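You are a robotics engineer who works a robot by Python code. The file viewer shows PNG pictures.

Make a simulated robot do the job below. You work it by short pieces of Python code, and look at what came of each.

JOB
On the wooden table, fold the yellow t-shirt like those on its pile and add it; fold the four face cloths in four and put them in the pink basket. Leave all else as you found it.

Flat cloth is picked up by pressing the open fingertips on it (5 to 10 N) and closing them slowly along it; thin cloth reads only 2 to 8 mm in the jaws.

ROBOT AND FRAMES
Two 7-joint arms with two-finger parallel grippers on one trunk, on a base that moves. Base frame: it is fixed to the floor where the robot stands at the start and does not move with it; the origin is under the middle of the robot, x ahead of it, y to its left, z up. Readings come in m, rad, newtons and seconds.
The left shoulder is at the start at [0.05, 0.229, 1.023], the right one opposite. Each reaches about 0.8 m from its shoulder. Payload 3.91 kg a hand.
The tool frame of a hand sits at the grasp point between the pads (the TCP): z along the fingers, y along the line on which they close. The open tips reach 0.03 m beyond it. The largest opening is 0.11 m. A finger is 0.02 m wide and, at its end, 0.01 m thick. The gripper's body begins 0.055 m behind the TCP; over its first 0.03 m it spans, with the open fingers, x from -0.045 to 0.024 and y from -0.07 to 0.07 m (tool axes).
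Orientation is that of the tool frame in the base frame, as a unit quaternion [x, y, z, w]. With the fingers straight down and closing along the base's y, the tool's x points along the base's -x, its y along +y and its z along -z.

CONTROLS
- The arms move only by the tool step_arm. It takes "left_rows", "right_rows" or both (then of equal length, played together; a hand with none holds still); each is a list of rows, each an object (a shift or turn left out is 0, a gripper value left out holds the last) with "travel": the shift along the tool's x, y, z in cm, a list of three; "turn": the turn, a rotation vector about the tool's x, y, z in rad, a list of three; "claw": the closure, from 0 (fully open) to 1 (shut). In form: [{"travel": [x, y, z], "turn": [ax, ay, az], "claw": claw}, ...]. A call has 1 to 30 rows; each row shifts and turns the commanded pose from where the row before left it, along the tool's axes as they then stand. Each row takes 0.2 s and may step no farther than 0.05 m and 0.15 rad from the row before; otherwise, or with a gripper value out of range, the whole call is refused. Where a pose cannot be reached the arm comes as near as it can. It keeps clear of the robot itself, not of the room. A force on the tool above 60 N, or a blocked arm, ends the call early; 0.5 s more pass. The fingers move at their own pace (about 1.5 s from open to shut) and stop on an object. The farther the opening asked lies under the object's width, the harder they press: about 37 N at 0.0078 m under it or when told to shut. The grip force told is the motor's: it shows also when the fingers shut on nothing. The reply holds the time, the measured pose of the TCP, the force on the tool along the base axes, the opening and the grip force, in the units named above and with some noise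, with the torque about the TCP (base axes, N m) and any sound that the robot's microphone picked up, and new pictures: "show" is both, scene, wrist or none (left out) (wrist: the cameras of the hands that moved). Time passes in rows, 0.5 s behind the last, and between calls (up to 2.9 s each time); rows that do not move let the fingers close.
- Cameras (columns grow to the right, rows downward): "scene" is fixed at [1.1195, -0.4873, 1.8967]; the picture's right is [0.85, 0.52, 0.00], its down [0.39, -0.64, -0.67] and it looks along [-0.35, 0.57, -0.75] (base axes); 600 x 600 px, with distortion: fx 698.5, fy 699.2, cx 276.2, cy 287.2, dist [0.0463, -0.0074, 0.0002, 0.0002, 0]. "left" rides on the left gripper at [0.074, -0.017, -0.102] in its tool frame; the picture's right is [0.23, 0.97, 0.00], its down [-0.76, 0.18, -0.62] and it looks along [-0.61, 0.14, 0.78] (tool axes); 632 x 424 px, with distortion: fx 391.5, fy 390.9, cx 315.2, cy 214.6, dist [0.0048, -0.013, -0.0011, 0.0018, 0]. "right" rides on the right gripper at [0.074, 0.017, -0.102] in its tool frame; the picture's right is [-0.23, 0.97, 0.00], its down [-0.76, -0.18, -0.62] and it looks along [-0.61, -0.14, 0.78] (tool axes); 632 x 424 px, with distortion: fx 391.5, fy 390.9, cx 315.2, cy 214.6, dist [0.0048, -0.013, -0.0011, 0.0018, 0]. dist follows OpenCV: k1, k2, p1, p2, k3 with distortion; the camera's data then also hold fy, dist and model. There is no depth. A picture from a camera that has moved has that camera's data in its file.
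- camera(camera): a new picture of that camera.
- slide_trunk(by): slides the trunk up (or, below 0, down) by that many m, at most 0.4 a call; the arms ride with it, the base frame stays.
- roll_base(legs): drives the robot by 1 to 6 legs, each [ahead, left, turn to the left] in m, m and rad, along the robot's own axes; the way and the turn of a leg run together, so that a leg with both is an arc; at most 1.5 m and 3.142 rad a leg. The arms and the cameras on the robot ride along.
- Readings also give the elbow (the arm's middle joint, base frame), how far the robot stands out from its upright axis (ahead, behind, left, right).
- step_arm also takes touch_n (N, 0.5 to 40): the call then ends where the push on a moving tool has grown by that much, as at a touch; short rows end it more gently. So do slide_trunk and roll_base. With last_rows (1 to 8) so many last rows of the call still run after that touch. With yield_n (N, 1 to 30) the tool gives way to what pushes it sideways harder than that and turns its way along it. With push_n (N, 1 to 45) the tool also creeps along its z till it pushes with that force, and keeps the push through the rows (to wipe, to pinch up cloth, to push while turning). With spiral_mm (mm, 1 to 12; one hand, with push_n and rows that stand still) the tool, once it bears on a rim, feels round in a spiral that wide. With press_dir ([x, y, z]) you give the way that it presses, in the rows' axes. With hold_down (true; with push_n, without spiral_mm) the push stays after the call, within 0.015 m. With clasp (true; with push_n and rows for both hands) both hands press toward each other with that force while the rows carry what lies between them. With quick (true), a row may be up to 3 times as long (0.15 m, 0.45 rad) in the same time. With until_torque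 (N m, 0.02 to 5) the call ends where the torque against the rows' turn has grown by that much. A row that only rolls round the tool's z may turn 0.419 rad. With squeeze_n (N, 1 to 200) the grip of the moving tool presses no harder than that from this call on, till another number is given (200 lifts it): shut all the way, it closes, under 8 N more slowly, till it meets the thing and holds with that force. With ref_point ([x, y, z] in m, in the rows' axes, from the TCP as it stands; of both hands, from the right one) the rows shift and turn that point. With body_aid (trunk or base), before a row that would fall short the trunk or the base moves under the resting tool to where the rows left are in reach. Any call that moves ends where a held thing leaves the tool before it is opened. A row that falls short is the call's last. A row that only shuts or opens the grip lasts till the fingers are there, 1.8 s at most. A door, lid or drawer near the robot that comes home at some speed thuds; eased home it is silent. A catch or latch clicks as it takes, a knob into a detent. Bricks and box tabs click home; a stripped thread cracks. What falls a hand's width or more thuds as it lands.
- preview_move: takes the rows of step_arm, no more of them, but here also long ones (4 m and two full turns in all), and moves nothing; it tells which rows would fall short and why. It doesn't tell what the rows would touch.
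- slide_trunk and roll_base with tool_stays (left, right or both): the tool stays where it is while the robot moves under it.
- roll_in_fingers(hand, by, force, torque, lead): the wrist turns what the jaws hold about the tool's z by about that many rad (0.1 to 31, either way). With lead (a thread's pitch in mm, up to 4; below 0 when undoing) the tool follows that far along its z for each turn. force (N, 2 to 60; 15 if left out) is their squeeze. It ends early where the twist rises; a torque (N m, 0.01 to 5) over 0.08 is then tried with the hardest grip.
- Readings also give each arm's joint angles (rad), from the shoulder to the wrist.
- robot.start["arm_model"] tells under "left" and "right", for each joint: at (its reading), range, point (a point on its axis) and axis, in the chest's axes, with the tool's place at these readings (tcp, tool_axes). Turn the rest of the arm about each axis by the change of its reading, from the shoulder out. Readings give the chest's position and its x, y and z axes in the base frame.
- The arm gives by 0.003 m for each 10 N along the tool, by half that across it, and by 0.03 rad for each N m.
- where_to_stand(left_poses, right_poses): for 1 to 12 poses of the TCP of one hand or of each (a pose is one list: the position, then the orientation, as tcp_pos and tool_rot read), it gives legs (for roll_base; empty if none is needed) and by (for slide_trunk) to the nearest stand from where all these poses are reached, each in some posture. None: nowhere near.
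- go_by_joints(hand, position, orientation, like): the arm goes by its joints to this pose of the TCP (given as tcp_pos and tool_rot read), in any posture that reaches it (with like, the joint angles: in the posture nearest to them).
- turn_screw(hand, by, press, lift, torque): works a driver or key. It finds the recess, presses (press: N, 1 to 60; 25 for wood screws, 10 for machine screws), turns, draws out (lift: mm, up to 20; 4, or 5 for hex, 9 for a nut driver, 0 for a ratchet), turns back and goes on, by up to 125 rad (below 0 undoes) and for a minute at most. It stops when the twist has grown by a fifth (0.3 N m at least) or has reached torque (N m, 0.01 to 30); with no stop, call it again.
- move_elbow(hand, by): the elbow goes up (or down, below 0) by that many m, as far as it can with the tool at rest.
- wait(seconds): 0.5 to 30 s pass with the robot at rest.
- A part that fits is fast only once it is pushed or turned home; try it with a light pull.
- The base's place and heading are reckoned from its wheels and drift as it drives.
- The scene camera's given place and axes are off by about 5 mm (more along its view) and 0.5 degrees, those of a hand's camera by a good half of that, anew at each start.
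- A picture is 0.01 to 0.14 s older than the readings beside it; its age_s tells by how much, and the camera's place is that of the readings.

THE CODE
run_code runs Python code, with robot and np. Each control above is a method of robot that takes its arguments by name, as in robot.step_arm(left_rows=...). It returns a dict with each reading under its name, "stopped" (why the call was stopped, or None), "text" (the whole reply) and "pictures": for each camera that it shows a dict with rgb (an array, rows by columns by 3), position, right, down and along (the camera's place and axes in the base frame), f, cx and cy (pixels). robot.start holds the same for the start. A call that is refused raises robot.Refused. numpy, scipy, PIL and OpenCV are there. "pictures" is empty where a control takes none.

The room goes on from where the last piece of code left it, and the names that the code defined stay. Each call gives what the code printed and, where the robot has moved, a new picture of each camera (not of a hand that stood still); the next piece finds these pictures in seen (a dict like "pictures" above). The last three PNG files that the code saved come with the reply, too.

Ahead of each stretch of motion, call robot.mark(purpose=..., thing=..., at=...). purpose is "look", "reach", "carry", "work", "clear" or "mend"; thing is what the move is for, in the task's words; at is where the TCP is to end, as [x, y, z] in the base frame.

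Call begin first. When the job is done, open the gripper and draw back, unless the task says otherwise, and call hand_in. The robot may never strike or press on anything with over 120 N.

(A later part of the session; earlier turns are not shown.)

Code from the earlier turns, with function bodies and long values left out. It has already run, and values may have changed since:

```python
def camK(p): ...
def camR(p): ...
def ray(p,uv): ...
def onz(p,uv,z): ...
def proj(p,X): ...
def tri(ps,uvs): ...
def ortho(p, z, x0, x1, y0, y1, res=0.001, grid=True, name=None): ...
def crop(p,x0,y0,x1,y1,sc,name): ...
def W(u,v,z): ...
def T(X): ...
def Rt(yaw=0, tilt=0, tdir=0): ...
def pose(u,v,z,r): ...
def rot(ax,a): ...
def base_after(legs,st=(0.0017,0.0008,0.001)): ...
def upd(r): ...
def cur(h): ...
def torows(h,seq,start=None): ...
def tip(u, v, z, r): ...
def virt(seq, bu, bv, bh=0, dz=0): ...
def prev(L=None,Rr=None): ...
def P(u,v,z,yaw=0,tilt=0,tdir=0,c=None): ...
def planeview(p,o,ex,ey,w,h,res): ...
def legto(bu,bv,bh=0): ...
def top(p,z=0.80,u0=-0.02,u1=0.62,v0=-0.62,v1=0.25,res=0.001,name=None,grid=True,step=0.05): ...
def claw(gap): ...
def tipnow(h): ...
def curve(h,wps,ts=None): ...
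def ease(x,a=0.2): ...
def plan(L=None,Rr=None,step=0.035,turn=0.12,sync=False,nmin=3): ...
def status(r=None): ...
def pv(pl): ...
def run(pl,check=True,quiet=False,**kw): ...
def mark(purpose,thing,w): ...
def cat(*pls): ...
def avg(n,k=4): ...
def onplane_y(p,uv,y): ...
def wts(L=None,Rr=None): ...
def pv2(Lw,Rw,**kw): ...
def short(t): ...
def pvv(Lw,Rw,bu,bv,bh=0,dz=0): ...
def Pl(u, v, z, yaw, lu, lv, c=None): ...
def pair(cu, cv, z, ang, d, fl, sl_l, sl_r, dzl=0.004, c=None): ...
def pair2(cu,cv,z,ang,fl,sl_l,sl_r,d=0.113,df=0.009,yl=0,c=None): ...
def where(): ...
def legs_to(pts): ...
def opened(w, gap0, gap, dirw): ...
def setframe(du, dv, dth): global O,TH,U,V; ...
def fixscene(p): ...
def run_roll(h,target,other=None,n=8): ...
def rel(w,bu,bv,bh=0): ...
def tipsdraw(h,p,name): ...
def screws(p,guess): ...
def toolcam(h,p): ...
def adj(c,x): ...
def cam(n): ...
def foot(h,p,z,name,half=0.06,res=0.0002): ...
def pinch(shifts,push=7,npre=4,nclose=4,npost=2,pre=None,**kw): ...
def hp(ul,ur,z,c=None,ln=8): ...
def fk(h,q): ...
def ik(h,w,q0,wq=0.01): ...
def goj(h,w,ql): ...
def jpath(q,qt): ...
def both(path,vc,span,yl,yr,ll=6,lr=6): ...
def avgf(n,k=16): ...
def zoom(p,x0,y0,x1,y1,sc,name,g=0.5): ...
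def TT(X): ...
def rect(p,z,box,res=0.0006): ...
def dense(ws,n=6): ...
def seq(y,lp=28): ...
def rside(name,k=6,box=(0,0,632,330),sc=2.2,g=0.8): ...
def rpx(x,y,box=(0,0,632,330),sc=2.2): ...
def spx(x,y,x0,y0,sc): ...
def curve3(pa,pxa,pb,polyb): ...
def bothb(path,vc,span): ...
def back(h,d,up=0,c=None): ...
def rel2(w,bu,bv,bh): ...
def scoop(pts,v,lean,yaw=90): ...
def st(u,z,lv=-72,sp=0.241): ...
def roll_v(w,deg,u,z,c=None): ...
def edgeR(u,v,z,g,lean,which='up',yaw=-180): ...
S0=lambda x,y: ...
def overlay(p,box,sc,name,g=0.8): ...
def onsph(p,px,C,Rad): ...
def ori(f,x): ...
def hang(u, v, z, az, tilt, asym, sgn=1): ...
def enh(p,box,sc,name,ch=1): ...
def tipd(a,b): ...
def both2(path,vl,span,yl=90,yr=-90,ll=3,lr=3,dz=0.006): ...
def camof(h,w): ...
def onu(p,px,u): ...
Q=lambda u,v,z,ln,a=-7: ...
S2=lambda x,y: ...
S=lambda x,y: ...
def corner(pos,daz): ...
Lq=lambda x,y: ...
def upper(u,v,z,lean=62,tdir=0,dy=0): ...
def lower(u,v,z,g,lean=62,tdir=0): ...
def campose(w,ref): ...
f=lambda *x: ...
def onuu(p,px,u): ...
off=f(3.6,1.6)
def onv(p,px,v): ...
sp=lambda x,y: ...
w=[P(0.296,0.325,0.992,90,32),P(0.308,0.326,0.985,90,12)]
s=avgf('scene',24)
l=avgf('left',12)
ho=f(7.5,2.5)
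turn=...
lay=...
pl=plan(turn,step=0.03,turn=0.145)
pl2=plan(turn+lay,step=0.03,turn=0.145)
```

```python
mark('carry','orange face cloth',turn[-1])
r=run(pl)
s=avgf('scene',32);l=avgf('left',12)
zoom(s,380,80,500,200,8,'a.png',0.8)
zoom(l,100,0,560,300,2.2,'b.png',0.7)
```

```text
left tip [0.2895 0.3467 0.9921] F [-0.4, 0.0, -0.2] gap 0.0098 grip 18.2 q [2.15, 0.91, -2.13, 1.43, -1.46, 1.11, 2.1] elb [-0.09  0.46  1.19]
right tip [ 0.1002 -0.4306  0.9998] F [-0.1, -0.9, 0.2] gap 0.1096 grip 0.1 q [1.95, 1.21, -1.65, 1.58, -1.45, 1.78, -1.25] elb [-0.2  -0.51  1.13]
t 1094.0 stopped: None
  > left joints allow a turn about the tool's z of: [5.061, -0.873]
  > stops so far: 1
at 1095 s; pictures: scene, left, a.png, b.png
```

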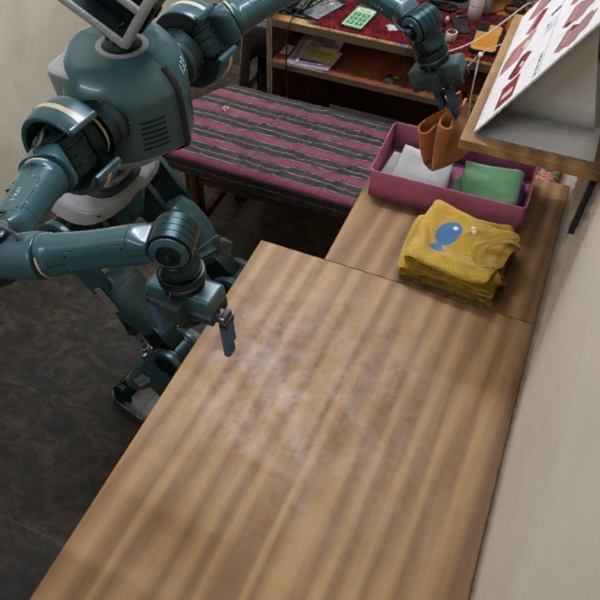

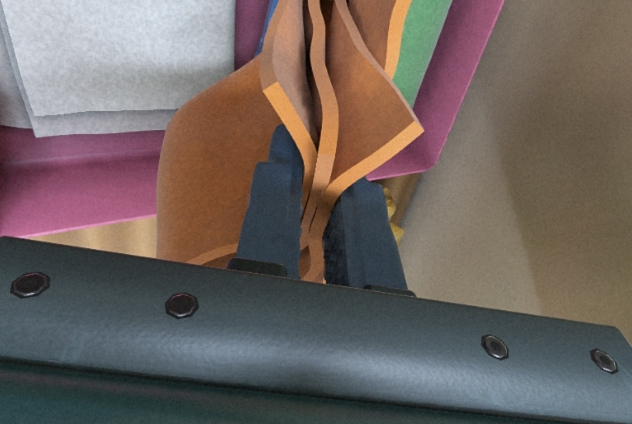

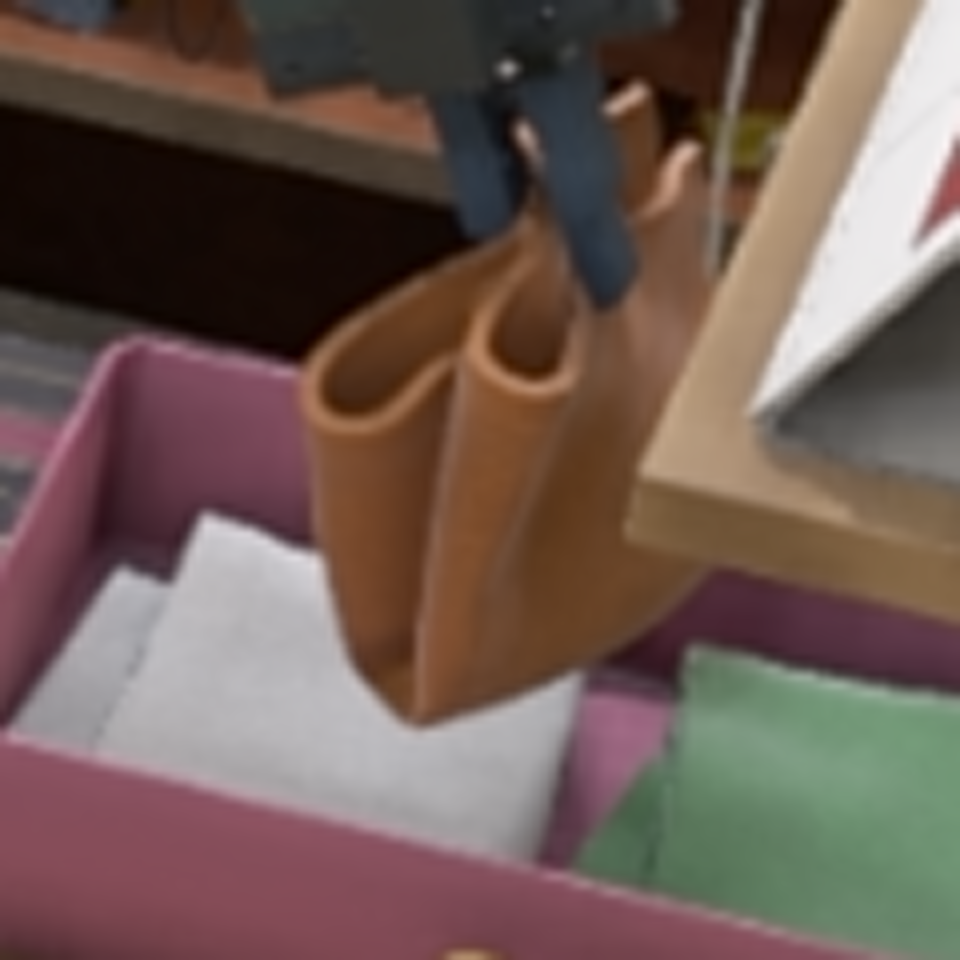

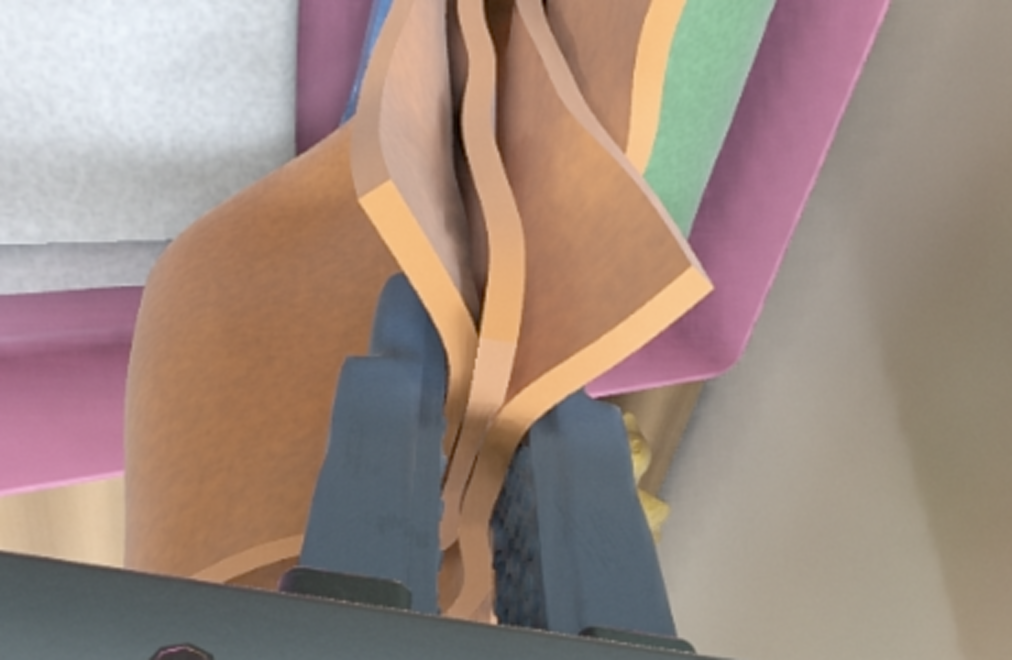

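```python
sp=lambda x,y:f(380+x/8,80+y/8)-off
print('fold tube end',[onv(s,sp(420,725),v).round(3).tolist() for v in (0.27,0.28,0.29,0.30,0.31)])
print('fold mid',[onv(s,sp(580,660),v).round(3).tolist() for v in (0.32,0.34,0.36)])
print('fold loose end',[onv(s,sp(705,570),v).round(3).tolist() for v in (0.38,0.40,0.42)])
print('L1 tube',[onv(s,sp(335,428),v).round(3).tolist() for v in (0.26,0.27,0.28,0.29,0.30)])
print('L4 tube',[onv(s,sp(525,395),v).round(3).tolist() for v in (0.26,0.27,0.28,0.29,0.30)])
X,e=tri([s,l],[sp(420,725),f(176,113)-ho]);print('fold end',T(X).round(3),e)
for px in ((260,57),(270,20)):print(px,T(onz(l,f(*px)-ho,0.88)[0]).round(3))
```

```text
fold tube end [[0.292, 0.27, 0.895], [0.291, 0.28, 0.888], [0.289, 0.29, 0.88], [0.288, 0.3, 0.872], [0.287, 0.31, 0.864]]
fold mid [[0.326, 0.32, 0.893], [0.323, 0.34, 0.877], [0.321, 0.36, 0.862]]
fold loose end [[0.348, 0.38, 0.889], [0.346, 0.4, 0.874], [0.344, 0.42, 0.86]]
L1 tube [[0.255, 0.26, 0.992], [0.254, 0.27, 0.984], [0.252, 0.28, 0.977], [0.25, 0.29, 0.97], [0.248, 0.3, 0.963]]
L4 tube [[0.303, 0.26, 1.016], [0.302, 0.27, 1.009], [0.3, 0.28, 1.002], [0.299, 0.29, 0.995], [0.297, 0.3, 0.988]]
fold end [0.274 0.304 0.866] [array([-5.8, -0.3]), array([21.5, -3.3])]
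(260, 57) [0.306 0.344 0.88 ]
(270, 20) [0.309 0.365 0.88 ]
at 1095 s; pictures: none, as the robot has not moved
```

```python
w=[P(0.303,0.343,0.982,274,16),P(0.310,0.340,0.968,277,6)]
mark('carry','orange face cloth',w[-1])
r=run(plan(w,step=0.015,turn=0.09))
s=avgf('scene',32);l=avgf('left',12)
zoom(s,380,80,500,200,8,'a.png',0.8)
zoom(l,100,0,560,300,2.2,'b.png',0.7)
```

```text
left tip [0.3107 0.3396 0.9688] F [-0.2, -0.2, -0.2] gap 0.0098 grip 18.1 q [1.93, 0.56, -2.07, 0.77, -1.16, 1.47, 1.88] elb [-0.01  0.38  1.17]
right tip [ 0.1002 -0.4307  0.9997] F [-0.1, -0.9, 0.0] gap 0.1096 grip 0.1 q [1.95, 1.21, -1.65, 1.58, -1.45, 1.78, -1.24] elb [-0.2  -0.51  1.13]
t 1096.2 stopped: None
  > left joints allow a turn about the tool's z of: [4.887, -1.222]
  > stops so far: 1
at 1098 s; pictures: scene, left, a.png, b.png
```

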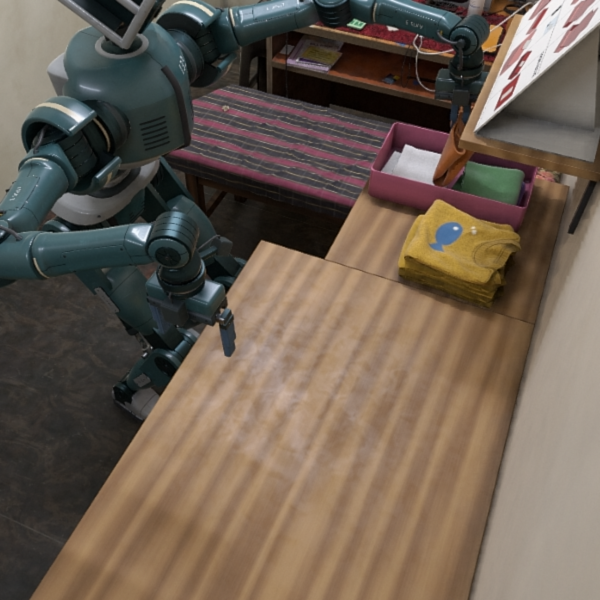

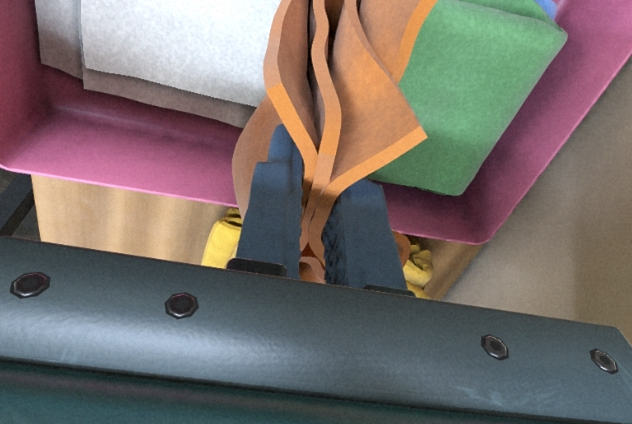

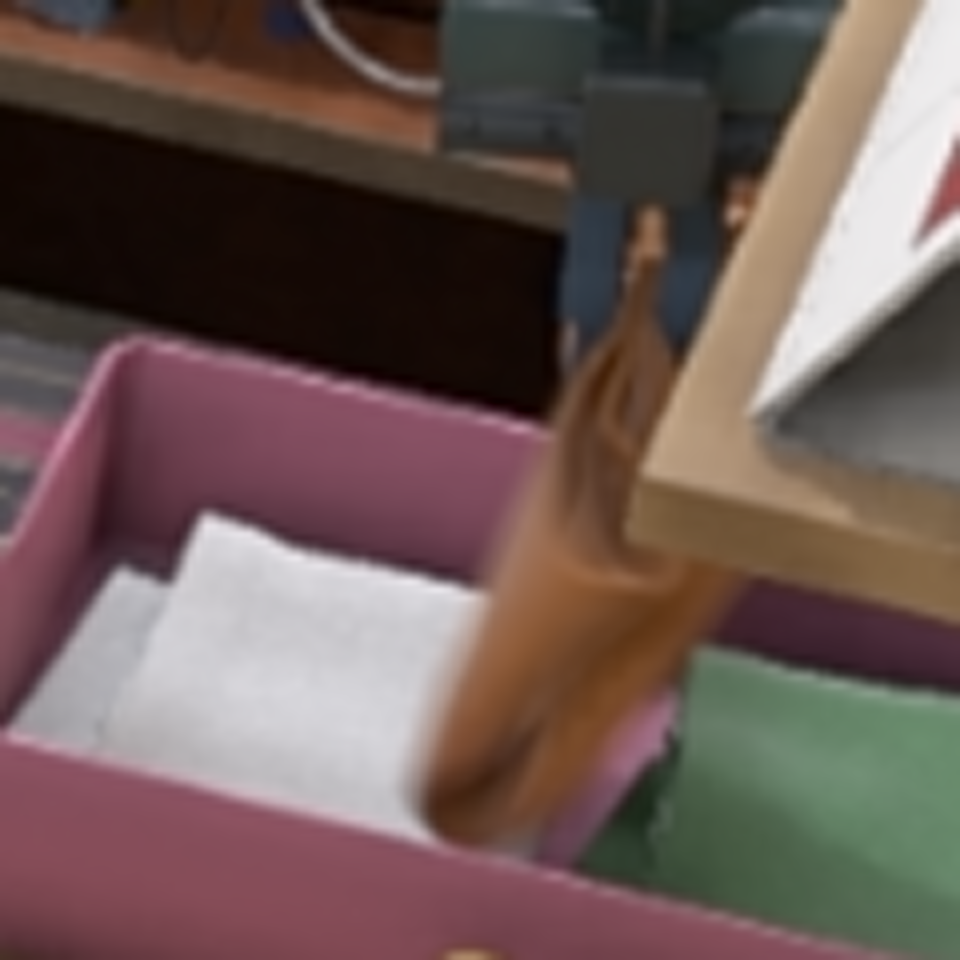

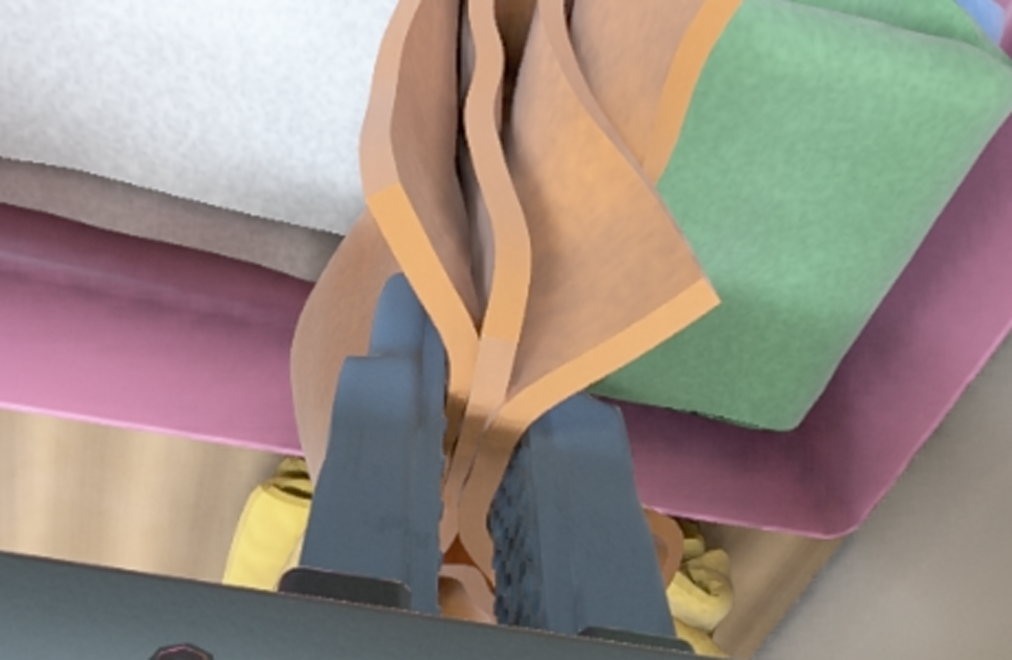

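```python
w=[P(0.306,0.340,0.952,277,7),P(0.286,0.341,0.933,276,10),P(0.260,0.343,0.905,275,14)]
mark('carry','orange face cloth',P(0.226,0.349,0.852,273,25))
r=run(plan(w,step=0.014))
s=avgf('scene',24);l=avgf('left',12)
zoom(s,375,100,495,215,8,'a.png',0.8)
zoom(l,60,0,600,300,1.9,'b.png',0.7)
```

```text
left tip [0.2596 0.3427 0.9044] F [-0.2, -0.1, 0.0] gap 0.0098 grip 17.3 q [2.0, 0.87, -2.15, 1.38, -1.36, 1.18, 2.14] elb [-0.07  0.45  1.16]
right tip [ 0.1001 -0.4306  0.9997] F [0.0, -0.9, 0.1] gap 0.1096 grip 0.0 q [1.95, 1.21, -1.65, 1.58, -1.45, 1.78, -1.25] elb [-0.2  -0.51  1.13]
t 1099.7 stopped: None
  > left joints allow a turn about the tool's z of: [5.061, -0.873]
  > stops so far: 1
at 1101 s; pictures: scene, left, a.png, b.png
```

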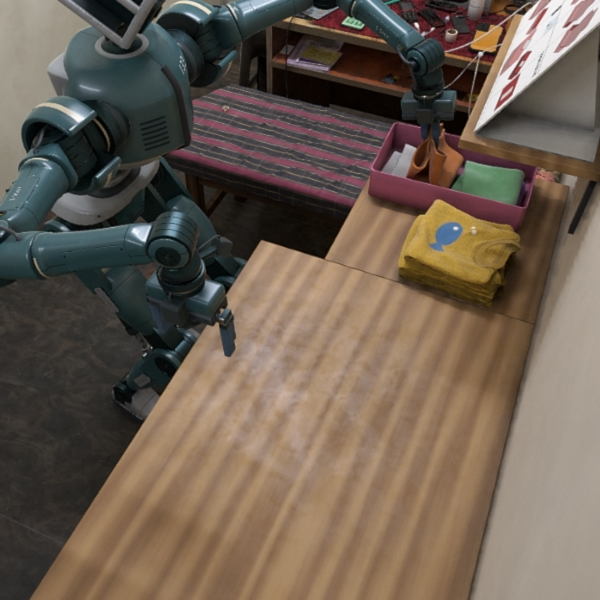

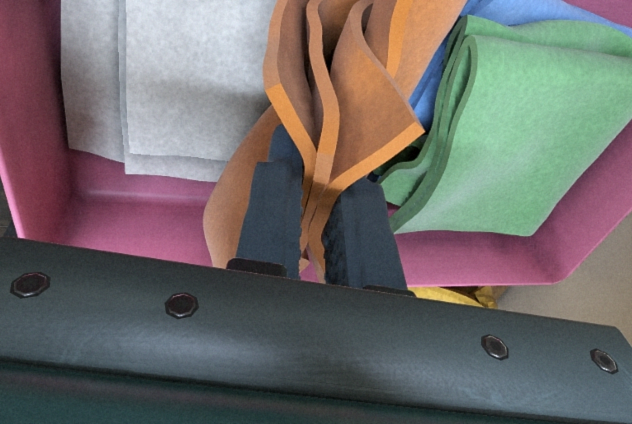

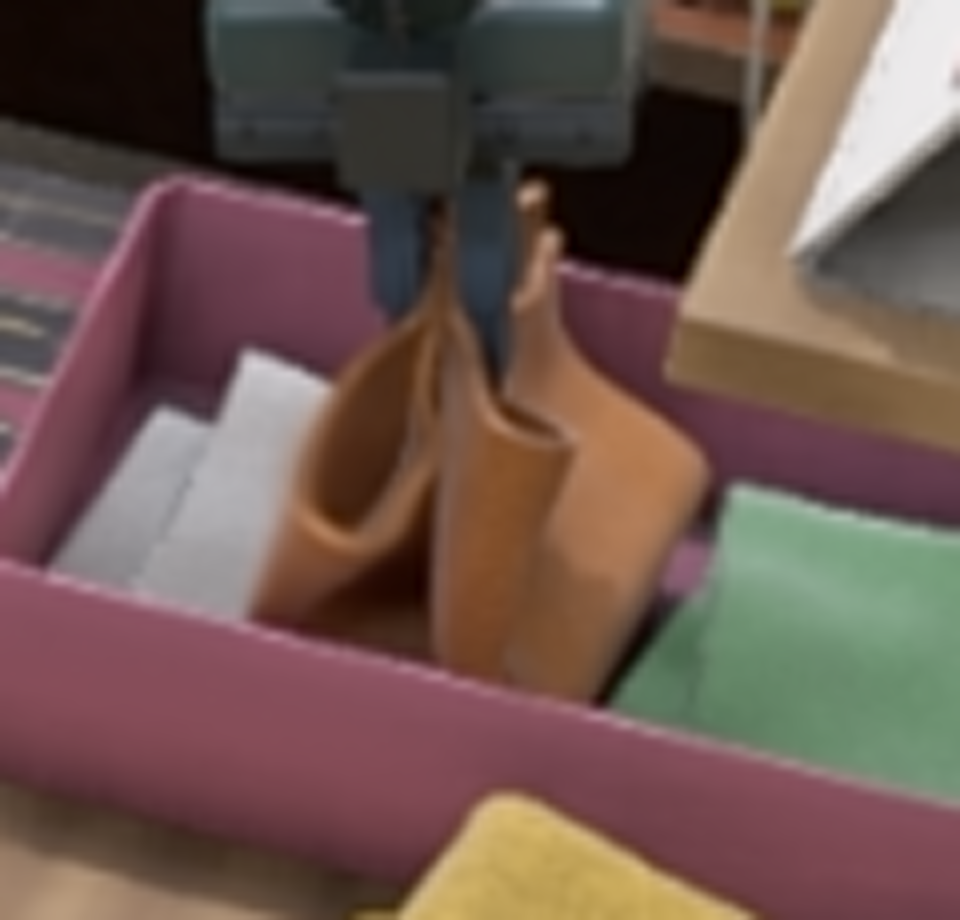

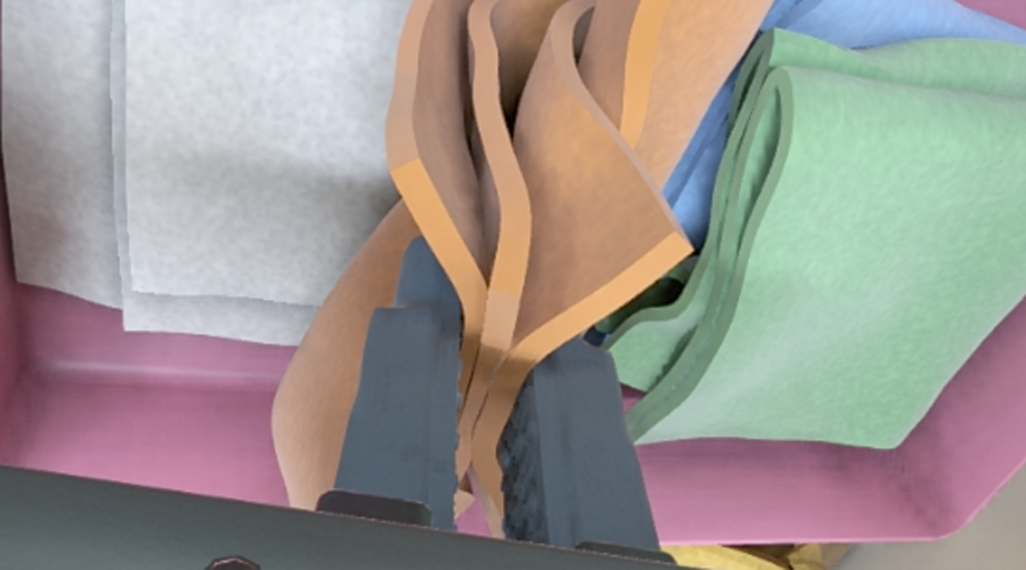

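```python
w=[P(0.237,0.346,0.879,274,22),P(0.221,0.349,0.854,273,30)]
mark('carry','orange face cloth',w[-1])
r=run(plan(w,step=0.012))
s=avgf('scene',24);l=avgf('left',12)
zoom(s,365,100,485,215,8,'a.png',0.8)
zoom(l,60,0,600,300,1.9,'b.png',0.7)
```

```text
left tip [0.221  0.3496 0.8542] F [-0.7, -0.2, 0.4] gap 0.0098 grip 18.1 q [1.88, 1.17, -2.1, 1.82, -1.91, 0.92, 2.46] elb [-0.13  0.51  1.12]
right tip [ 0.1001 -0.4307  0.9996] F [0.2, -0.9, 0.3] gap 0.1096 grip 0.0 q [1.95, 1.22, -1.65, 1.58, -1.45, 1.77, -1.24] elb [-0.2  -0.51  1.13]
t 1102.8 stopped: None
  > left joints allow a turn about the tool's z of: [5.411, -0.524]
  > stops so far: 1
at 1103 s; pictures: scene, left, a.png, b.png
```

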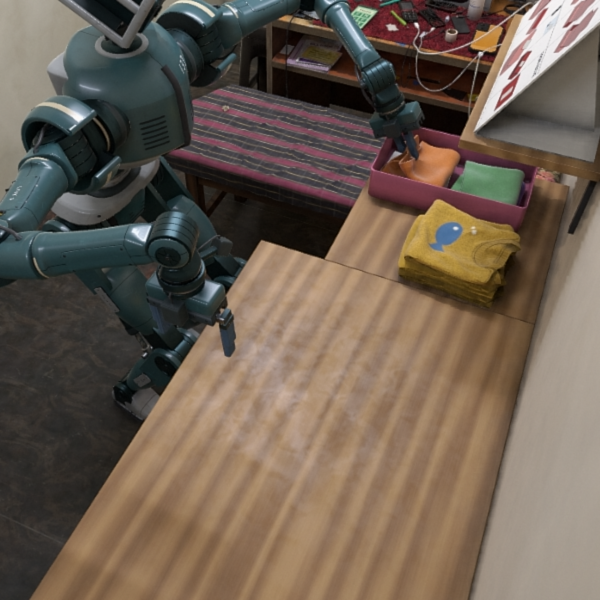

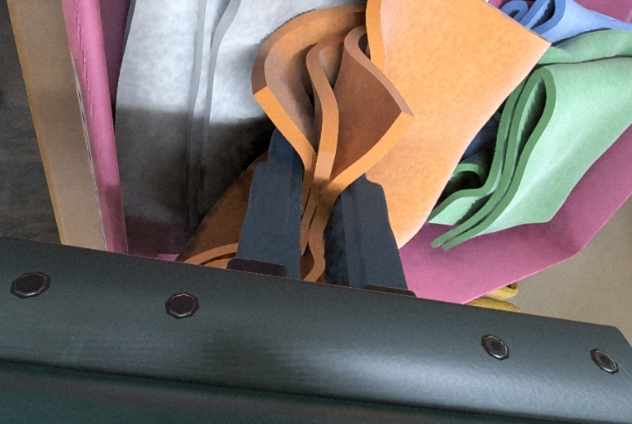

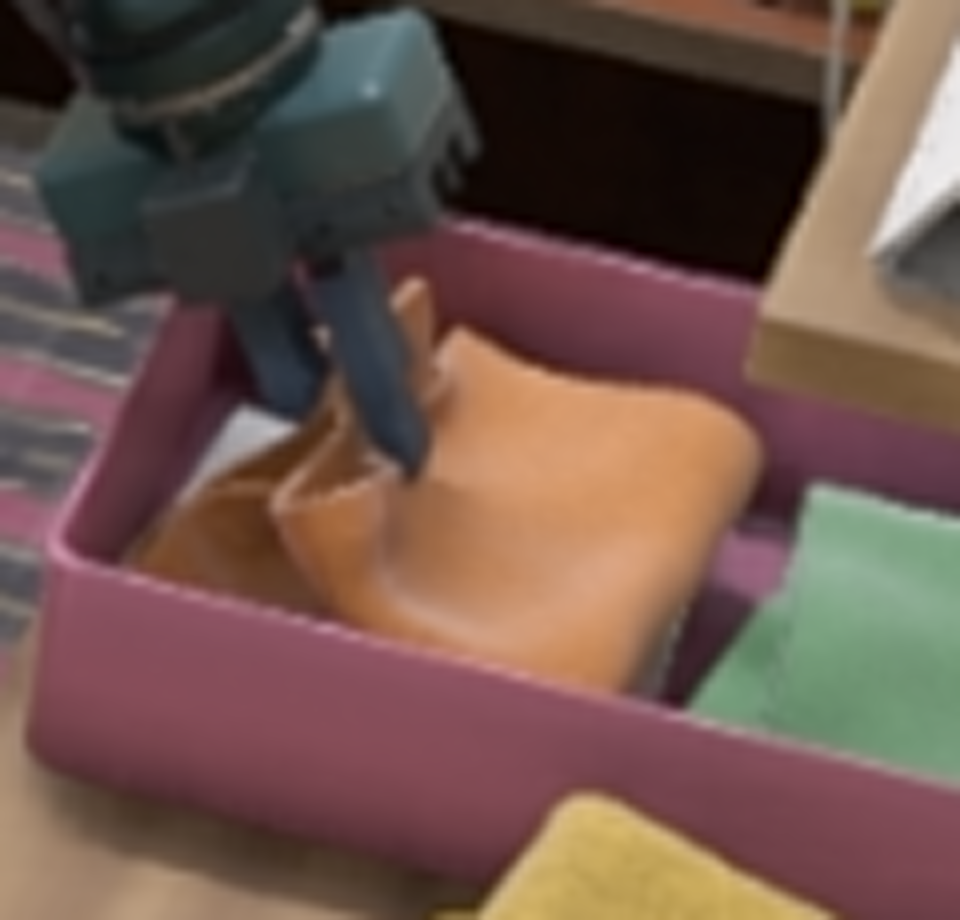

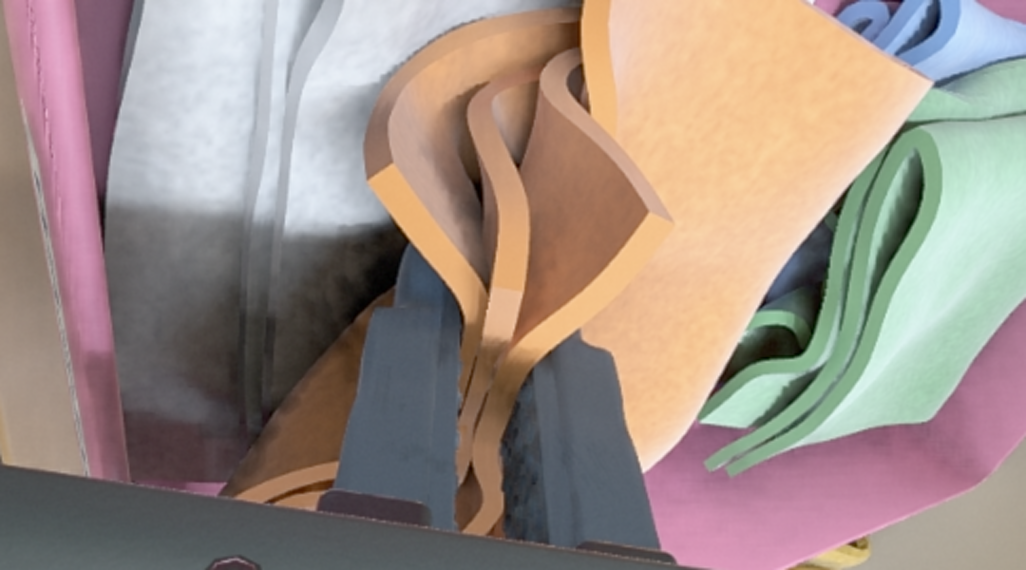

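```python
p0,r0=cur('left');y=r0.apply([0,1,0]);y*=np.sign(y[2]);z=r0.apply([0,0,1])
op=[(p0+y*(g-0.01)/2,r0,claw(g)) for g in (0.018,0.026,0.03,0.03)]
end=P(0.185,0.352,0.965,273,20,0,claw(0.075))
mark('clear','orange face cloth',end)
r=run({'left':op},quiet=True)
pb=op[-1][0]
w=[(pb-0.03*z,r0,claw(0.03)),(pb-0.06*z+np.array([0,0,0.003]),r0,claw(0.032)),end]
r=run(plan(w,step=0.016))
s=avgf('scene',24);l=avgf('left',12)
zoom(s,365,100,485,215,8,'a.png',0.8)
zoom(l,60,0,600,300,1.9,'b.png',0.7)
```

```text
left tip [0.1845 0.3528 0.9652] F [-0.2, -0.3, 0.0] gap 0.0746 grip 0.0 q [2.12, 1.18, -1.99, 1.8, -1.56, 1.34, 2.27] elb [-0.14  0.51  1.15]
right tip [ 0.1001 -0.4307  0.9998] F [0.1, -0.8, 0.1] gap 0.1096 grip 0.1 q [1.95, 1.21, -1.65, 1.58, -1.45, 1.78, -1.24] elb [-0.2  -0.51  1.13]
t 1106.1 stopped: None
  > left joints allow a turn about the tool's z of: [5.236, -0.698]
  > stops so far: 1
at 1106 s; pictures: scene, left, a.png, b.png
```

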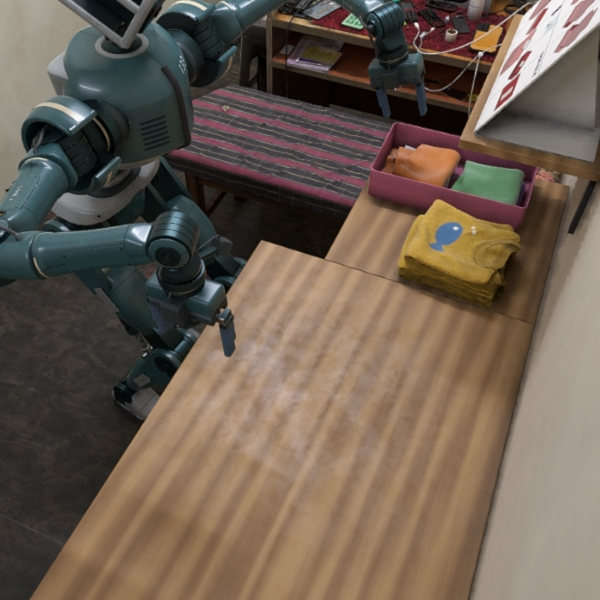

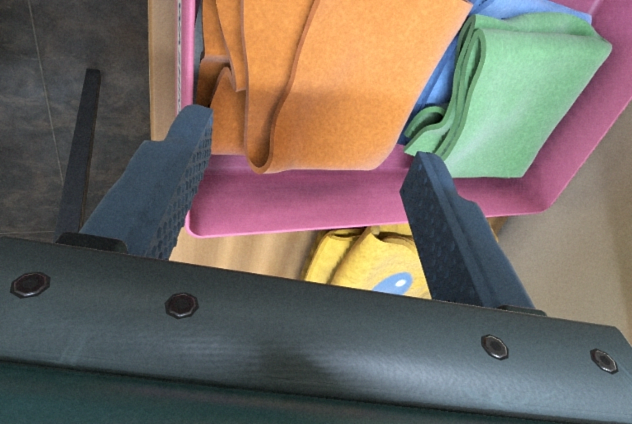

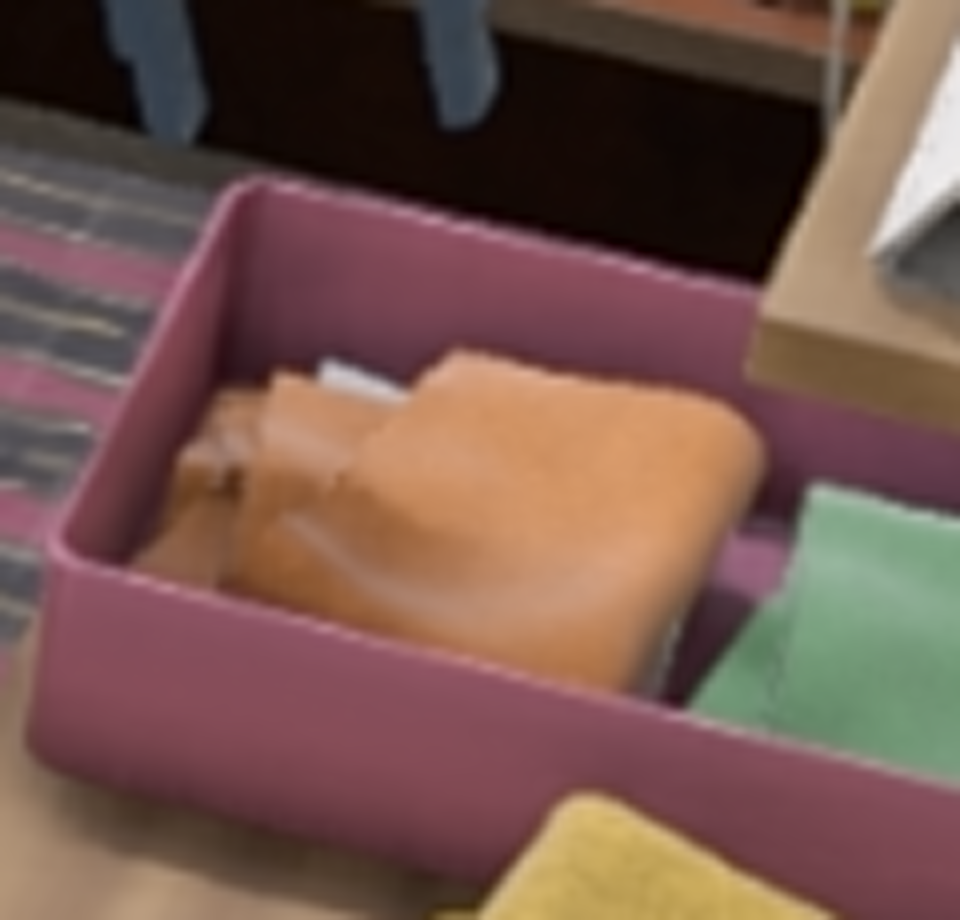

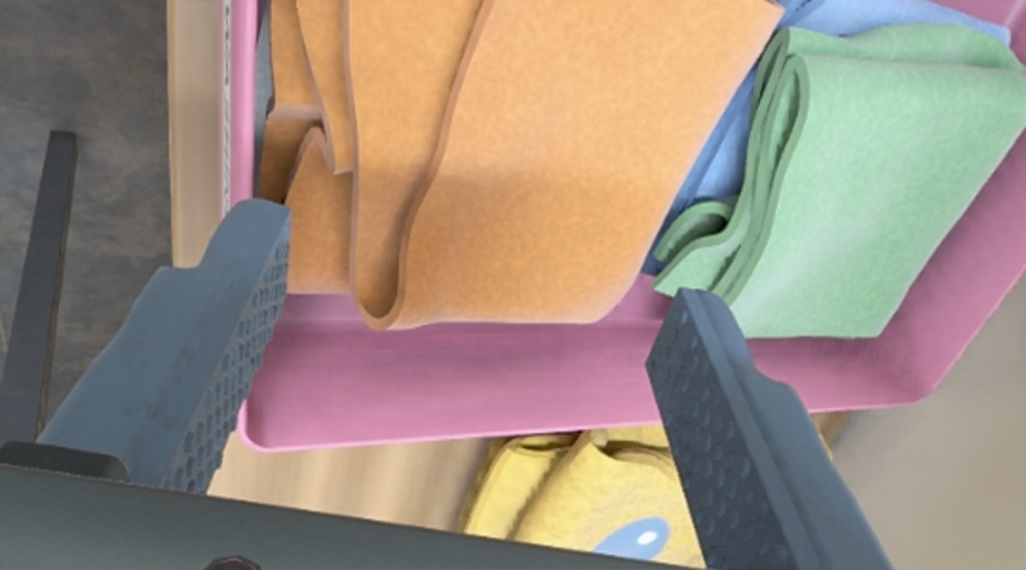

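```python
s=avgf('scene',48);l=avgf('left',24)
zoom(s,378,135,438,185,16,'a.png',0.8)
zoom(l,180,0,340,190,5,'b.png',0.8)
sp=lambda x,y:f(365+x/8,100+y/8)-off
for nm,xy in (('L4',(455,352)),('L3',(277,375)),('L1/2',(222,395)),('white',(325,362)),('fold far',(760,450)),('fold near',(622,690))):
    print(nm,[T(onz(s,sp(*xy),z)[0]).round(3).tolist() for z in (0.825,0.835,0.845,0.855,0.865)])
for nm,px in (('L4 edge top',(319,0)),('L4 edge',(290,90)),('L4 tube',(268,168)),('L3 top',(243,0)),('L3 tube',(248,160)),('L2 top',(217,0)),('L1 top',(203,0)),('fold top',(471,3)),('fold tube',(378,167))):
    print(nm,[T(onz(l,f(*px)-ho,z)[0]).round(3).tolist() for z in (0.83,0.84,0.85,0.86)])
```

```text
L4 [[0.226, 0.452, 0.825], [0.229, 0.438, 0.835], [0.231, 0.425, 0.845], [0.234, 0.411, 0.855], [0.236, 0.397, 0.865]]
L3 [[0.179, 0.419, 0.825], [0.182, 0.405, 0.835], [0.184, 0.392, 0.845], [0.187, 0.379, 0.855], [0.19, 0.365, 0.865]]
L1/2 [[0.166, 0.402, 0.825], [0.169, 0.389, 0.835], [0.172, 0.376, 0.845], [0.175, 0.362, 0.855], [0.178, 0.349, 0.865]]
white [[0.191, 0.431, 0.825], [0.193, 0.417, 0.835], [0.196, 0.404, 0.845], [0.199, 0.391, 0.855], [0.201, 0.377, 0.865]]
fold far [[0.326, 0.441, 0.825], [0.327, 0.427, 0.835], [0.329, 0.414, 0.845], [0.33, 0.4, 0.855], [0.332, 0.387, 0.865]]
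fold near [[0.317, 0.313, 0.825], [0.318, 0.301, 0.835], [0.32, 0.289, 0.845], [0.321, 0.276, 0.855], [0.323, 0.264, 0.865]]
L4 edge top [[0.222, 0.381, 0.83], [0.218, 0.383, 0.84], [0.214, 0.384, 0.85], [0.21, 0.386, 0.86]]
L4 edge [[0.218, 0.322, 0.83], [0.214, 0.326, 0.84], [0.21, 0.33, 0.85], [0.206, 0.334, 0.86]]
L4 tube [[0.215, 0.255, 0.83], [0.211, 0.262, 0.84], [0.207, 0.269, 0.85], [0.204, 0.275, 0.86]]
L3 top [[0.176, 0.371, 0.83], [0.174, 0.373, 0.84], [0.172, 0.376, 0.85], [0.17, 0.378, 0.86]]
L3 tube [[0.198, 0.262, 0.83], [0.195, 0.268, 0.84], [0.191, 0.275, 0.85], [0.188, 0.281, 0.86]]
L2 top [[0.162, 0.368, 0.83], [0.16, 0.371, 0.84], [0.158, 0.373, 0.85], [0.157, 0.375, 0.86]]
L1 top [[0.154, 0.367, 0.83], [0.153, 0.369, 0.84], [0.151, 0.371, 0.85], [0.15, 0.374, 0.86]]
fold top [[0.334, 0.402, 0.83], [0.326, 0.403, 0.84], [0.317, 0.404, 0.85], [0.309, 0.405, 0.86]]
fold tube [[0.317, 0.262, 0.83], [0.309, 0.268, 0.84], [0.301, 0.275, 0.85], [0.294, 0.281, 0.86]]
at 1106 s; pictures: a.png, b.png
```

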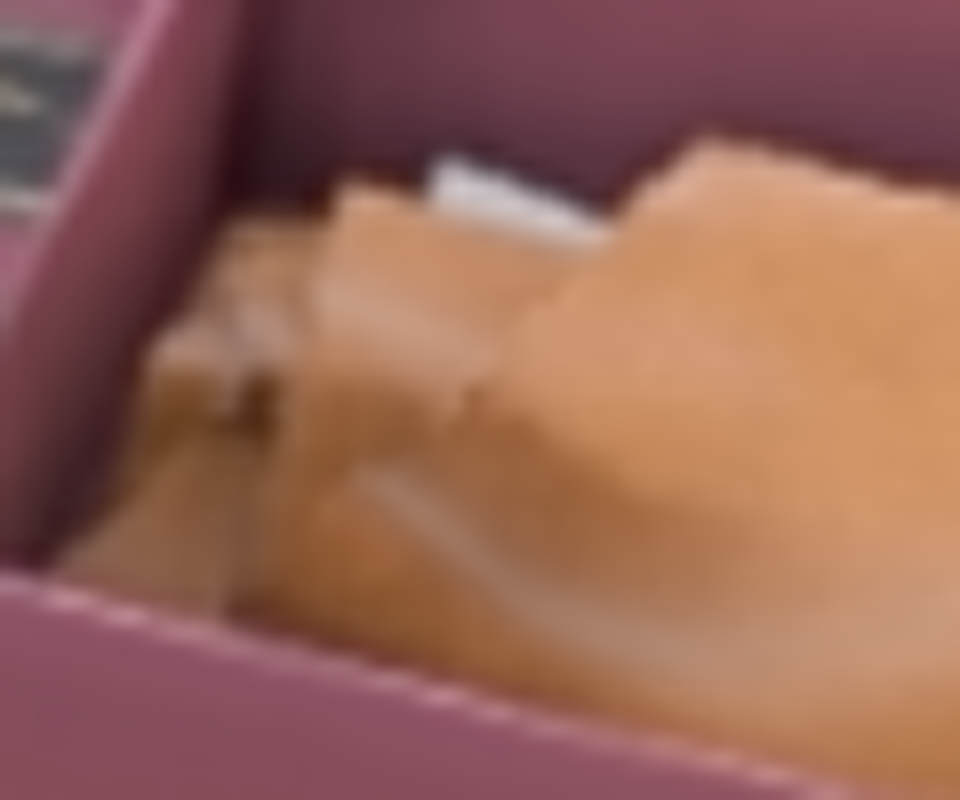

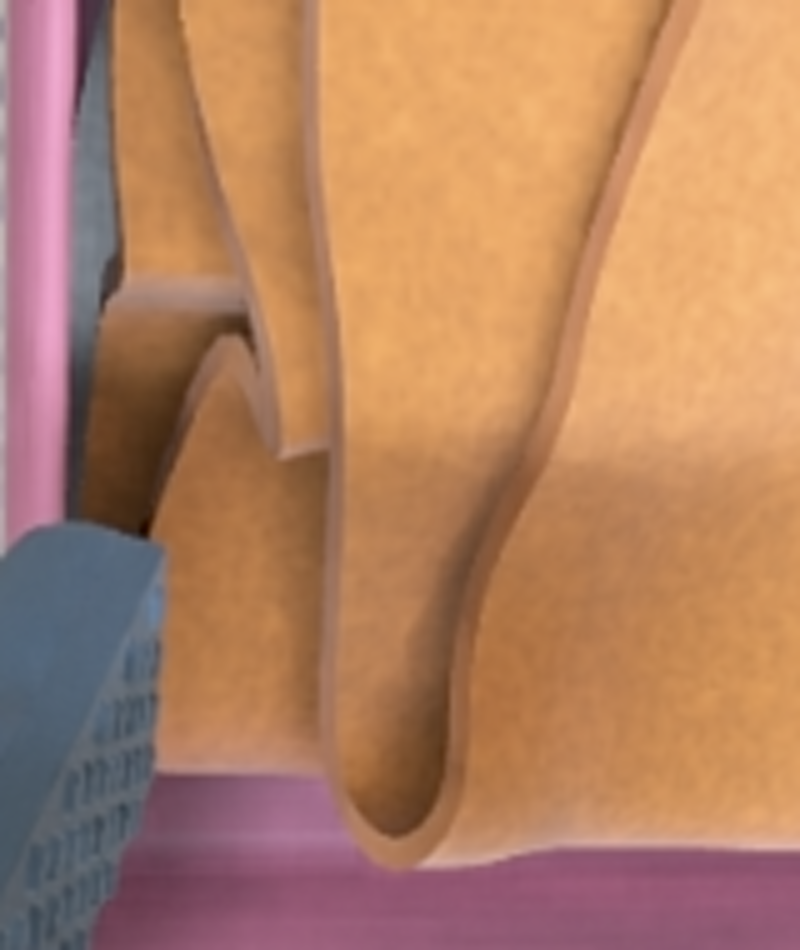

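```python
for px in ((319,0),(304,42),(290,90)):
    for z in (0.835,0.845,0.855,0.865):
        X=onz(l,f(*px)-ho,z)[0];print(px,z,T(X).round(3),((proj(s,X)[0]+off-f(378,135))*16).round(0))
print('L3');
for px in ((243,0),(246,70)):
    for z in (0.835,0.845,0.855):
        X=onz(l,f(*px)-ho,z)[0];print(px,z,T(X).round(3),((proj(s,X)[0]+off-f(378,135))*16).round(0))
for z in (0.83,0.84,0.85):
    X=onz(l,f(237,90)-ho,z)[0];print('pleat',z,T(X).round(3),((proj(s,X)[0]+off-f(378,135))*16).round(0))
for px in ((189,236),(548,210),(183,100)):print('rim',T(onz(l,f(*px)-ho,0.884)[0]).round(3))
```

```text
(319, 0) 0.835 [0.22  0.382 0.835] [544. 338.]
(319, 0) 0.845 [0.216 0.384 0.845] [531. 272.]
(319, 0) 0.855 [0.212 0.385 0.855] [518. 205.]
(319, 0) 0.865 [0.208 0.387 0.865] [504. 137.]
(304, 42) 0.835 [0.217 0.356 0.835] [477. 429.]
(304, 42) 0.845 [0.213 0.359 0.845] [466. 359.]
(304, 42) 0.855 [0.209 0.362 0.855] [455. 288.]
(304, 42) 0.865 [0.205 0.365 0.865] [444. 217.]
(290, 90) 0.835 [0.216 0.324 0.835] [403. 553.]
(290, 90) 0.845 [0.212 0.328 0.845] [395. 477.]
(290, 90) 0.855 [0.208 0.332 0.855] [387. 400.]
(290, 90) 0.865 [0.204 0.336 0.865] [378. 324.]
L3
(243, 0) 0.835 [0.175 0.372 0.835] [242. 301.]
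(243, 0) 0.845 [0.173 0.375 0.845] [240. 236.]
(243, 0) 0.855 [0.171 0.377 0.855] [238. 171.]
(246, 70) 0.835 [0.183 0.333 0.835] [215. 464.]
(246, 70) 0.845 [0.181 0.337 0.845] [214. 392.]
(246, 70) 0.855 [0.178 0.34  0.855] [213. 319.]
pleat 0.83 [0.181 0.317 0.83 ] [162. 548.]
pleat 0.84 [0.179 0.321 0.84 ] [163. 474.]
pleat 0.85 [0.176 0.325 0.85 ] [164. 400.]
rim [0.151 0.234 0.884]
rim [0.498 0.256 0.884]
rim [0.141 0.331 0.884]
at 1106 s; pictures: none, as the robot has not moved
```

```python
C=claw(0.003)
w=[P(0.228,0.378,0.915,272,17,0,claw(0.03)),P(0.252,0.389,0.872,270,15,0,C),P(0.256,0.390,0.848,270,15,0,C)]
mark('mend','orange face cloth',w[-1])
r=run(plan(w,step=0.016))
s=avgf('scene',24);l=avgf('left',12)
zoom(s,365,100,485,215,8,'a.png',0.8)
zoom(l,100,0,560,280,2.2,'b.png',0.8)
```

```text
left tip [0.2556 0.3897 0.8477] F [-0.8, -0.1, 1.0] gap 0.0099 grip 0.2 q [1.82, 0.98, -2.05, 1.35, -1.47, 1.1, 1.98] elb [-0.08  0.48  1.13]
right tip [ 0.1001 -0.4307  0.9998] F [-0.1, -0.9, 0.2] gap 0.1096 grip 0.2 q [1.95, 1.21, -1.65, 1.57, -1.45, 1.78, -1.25] elb [-0.2  -0.51  1.13]
t 1109.0 stopped: None
  > left joints allow a turn about the tool's z of: [4.887, -1.047]
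  > stops so far: 1
at 1109 s; pictures: scene, left, a.png, b.png
```

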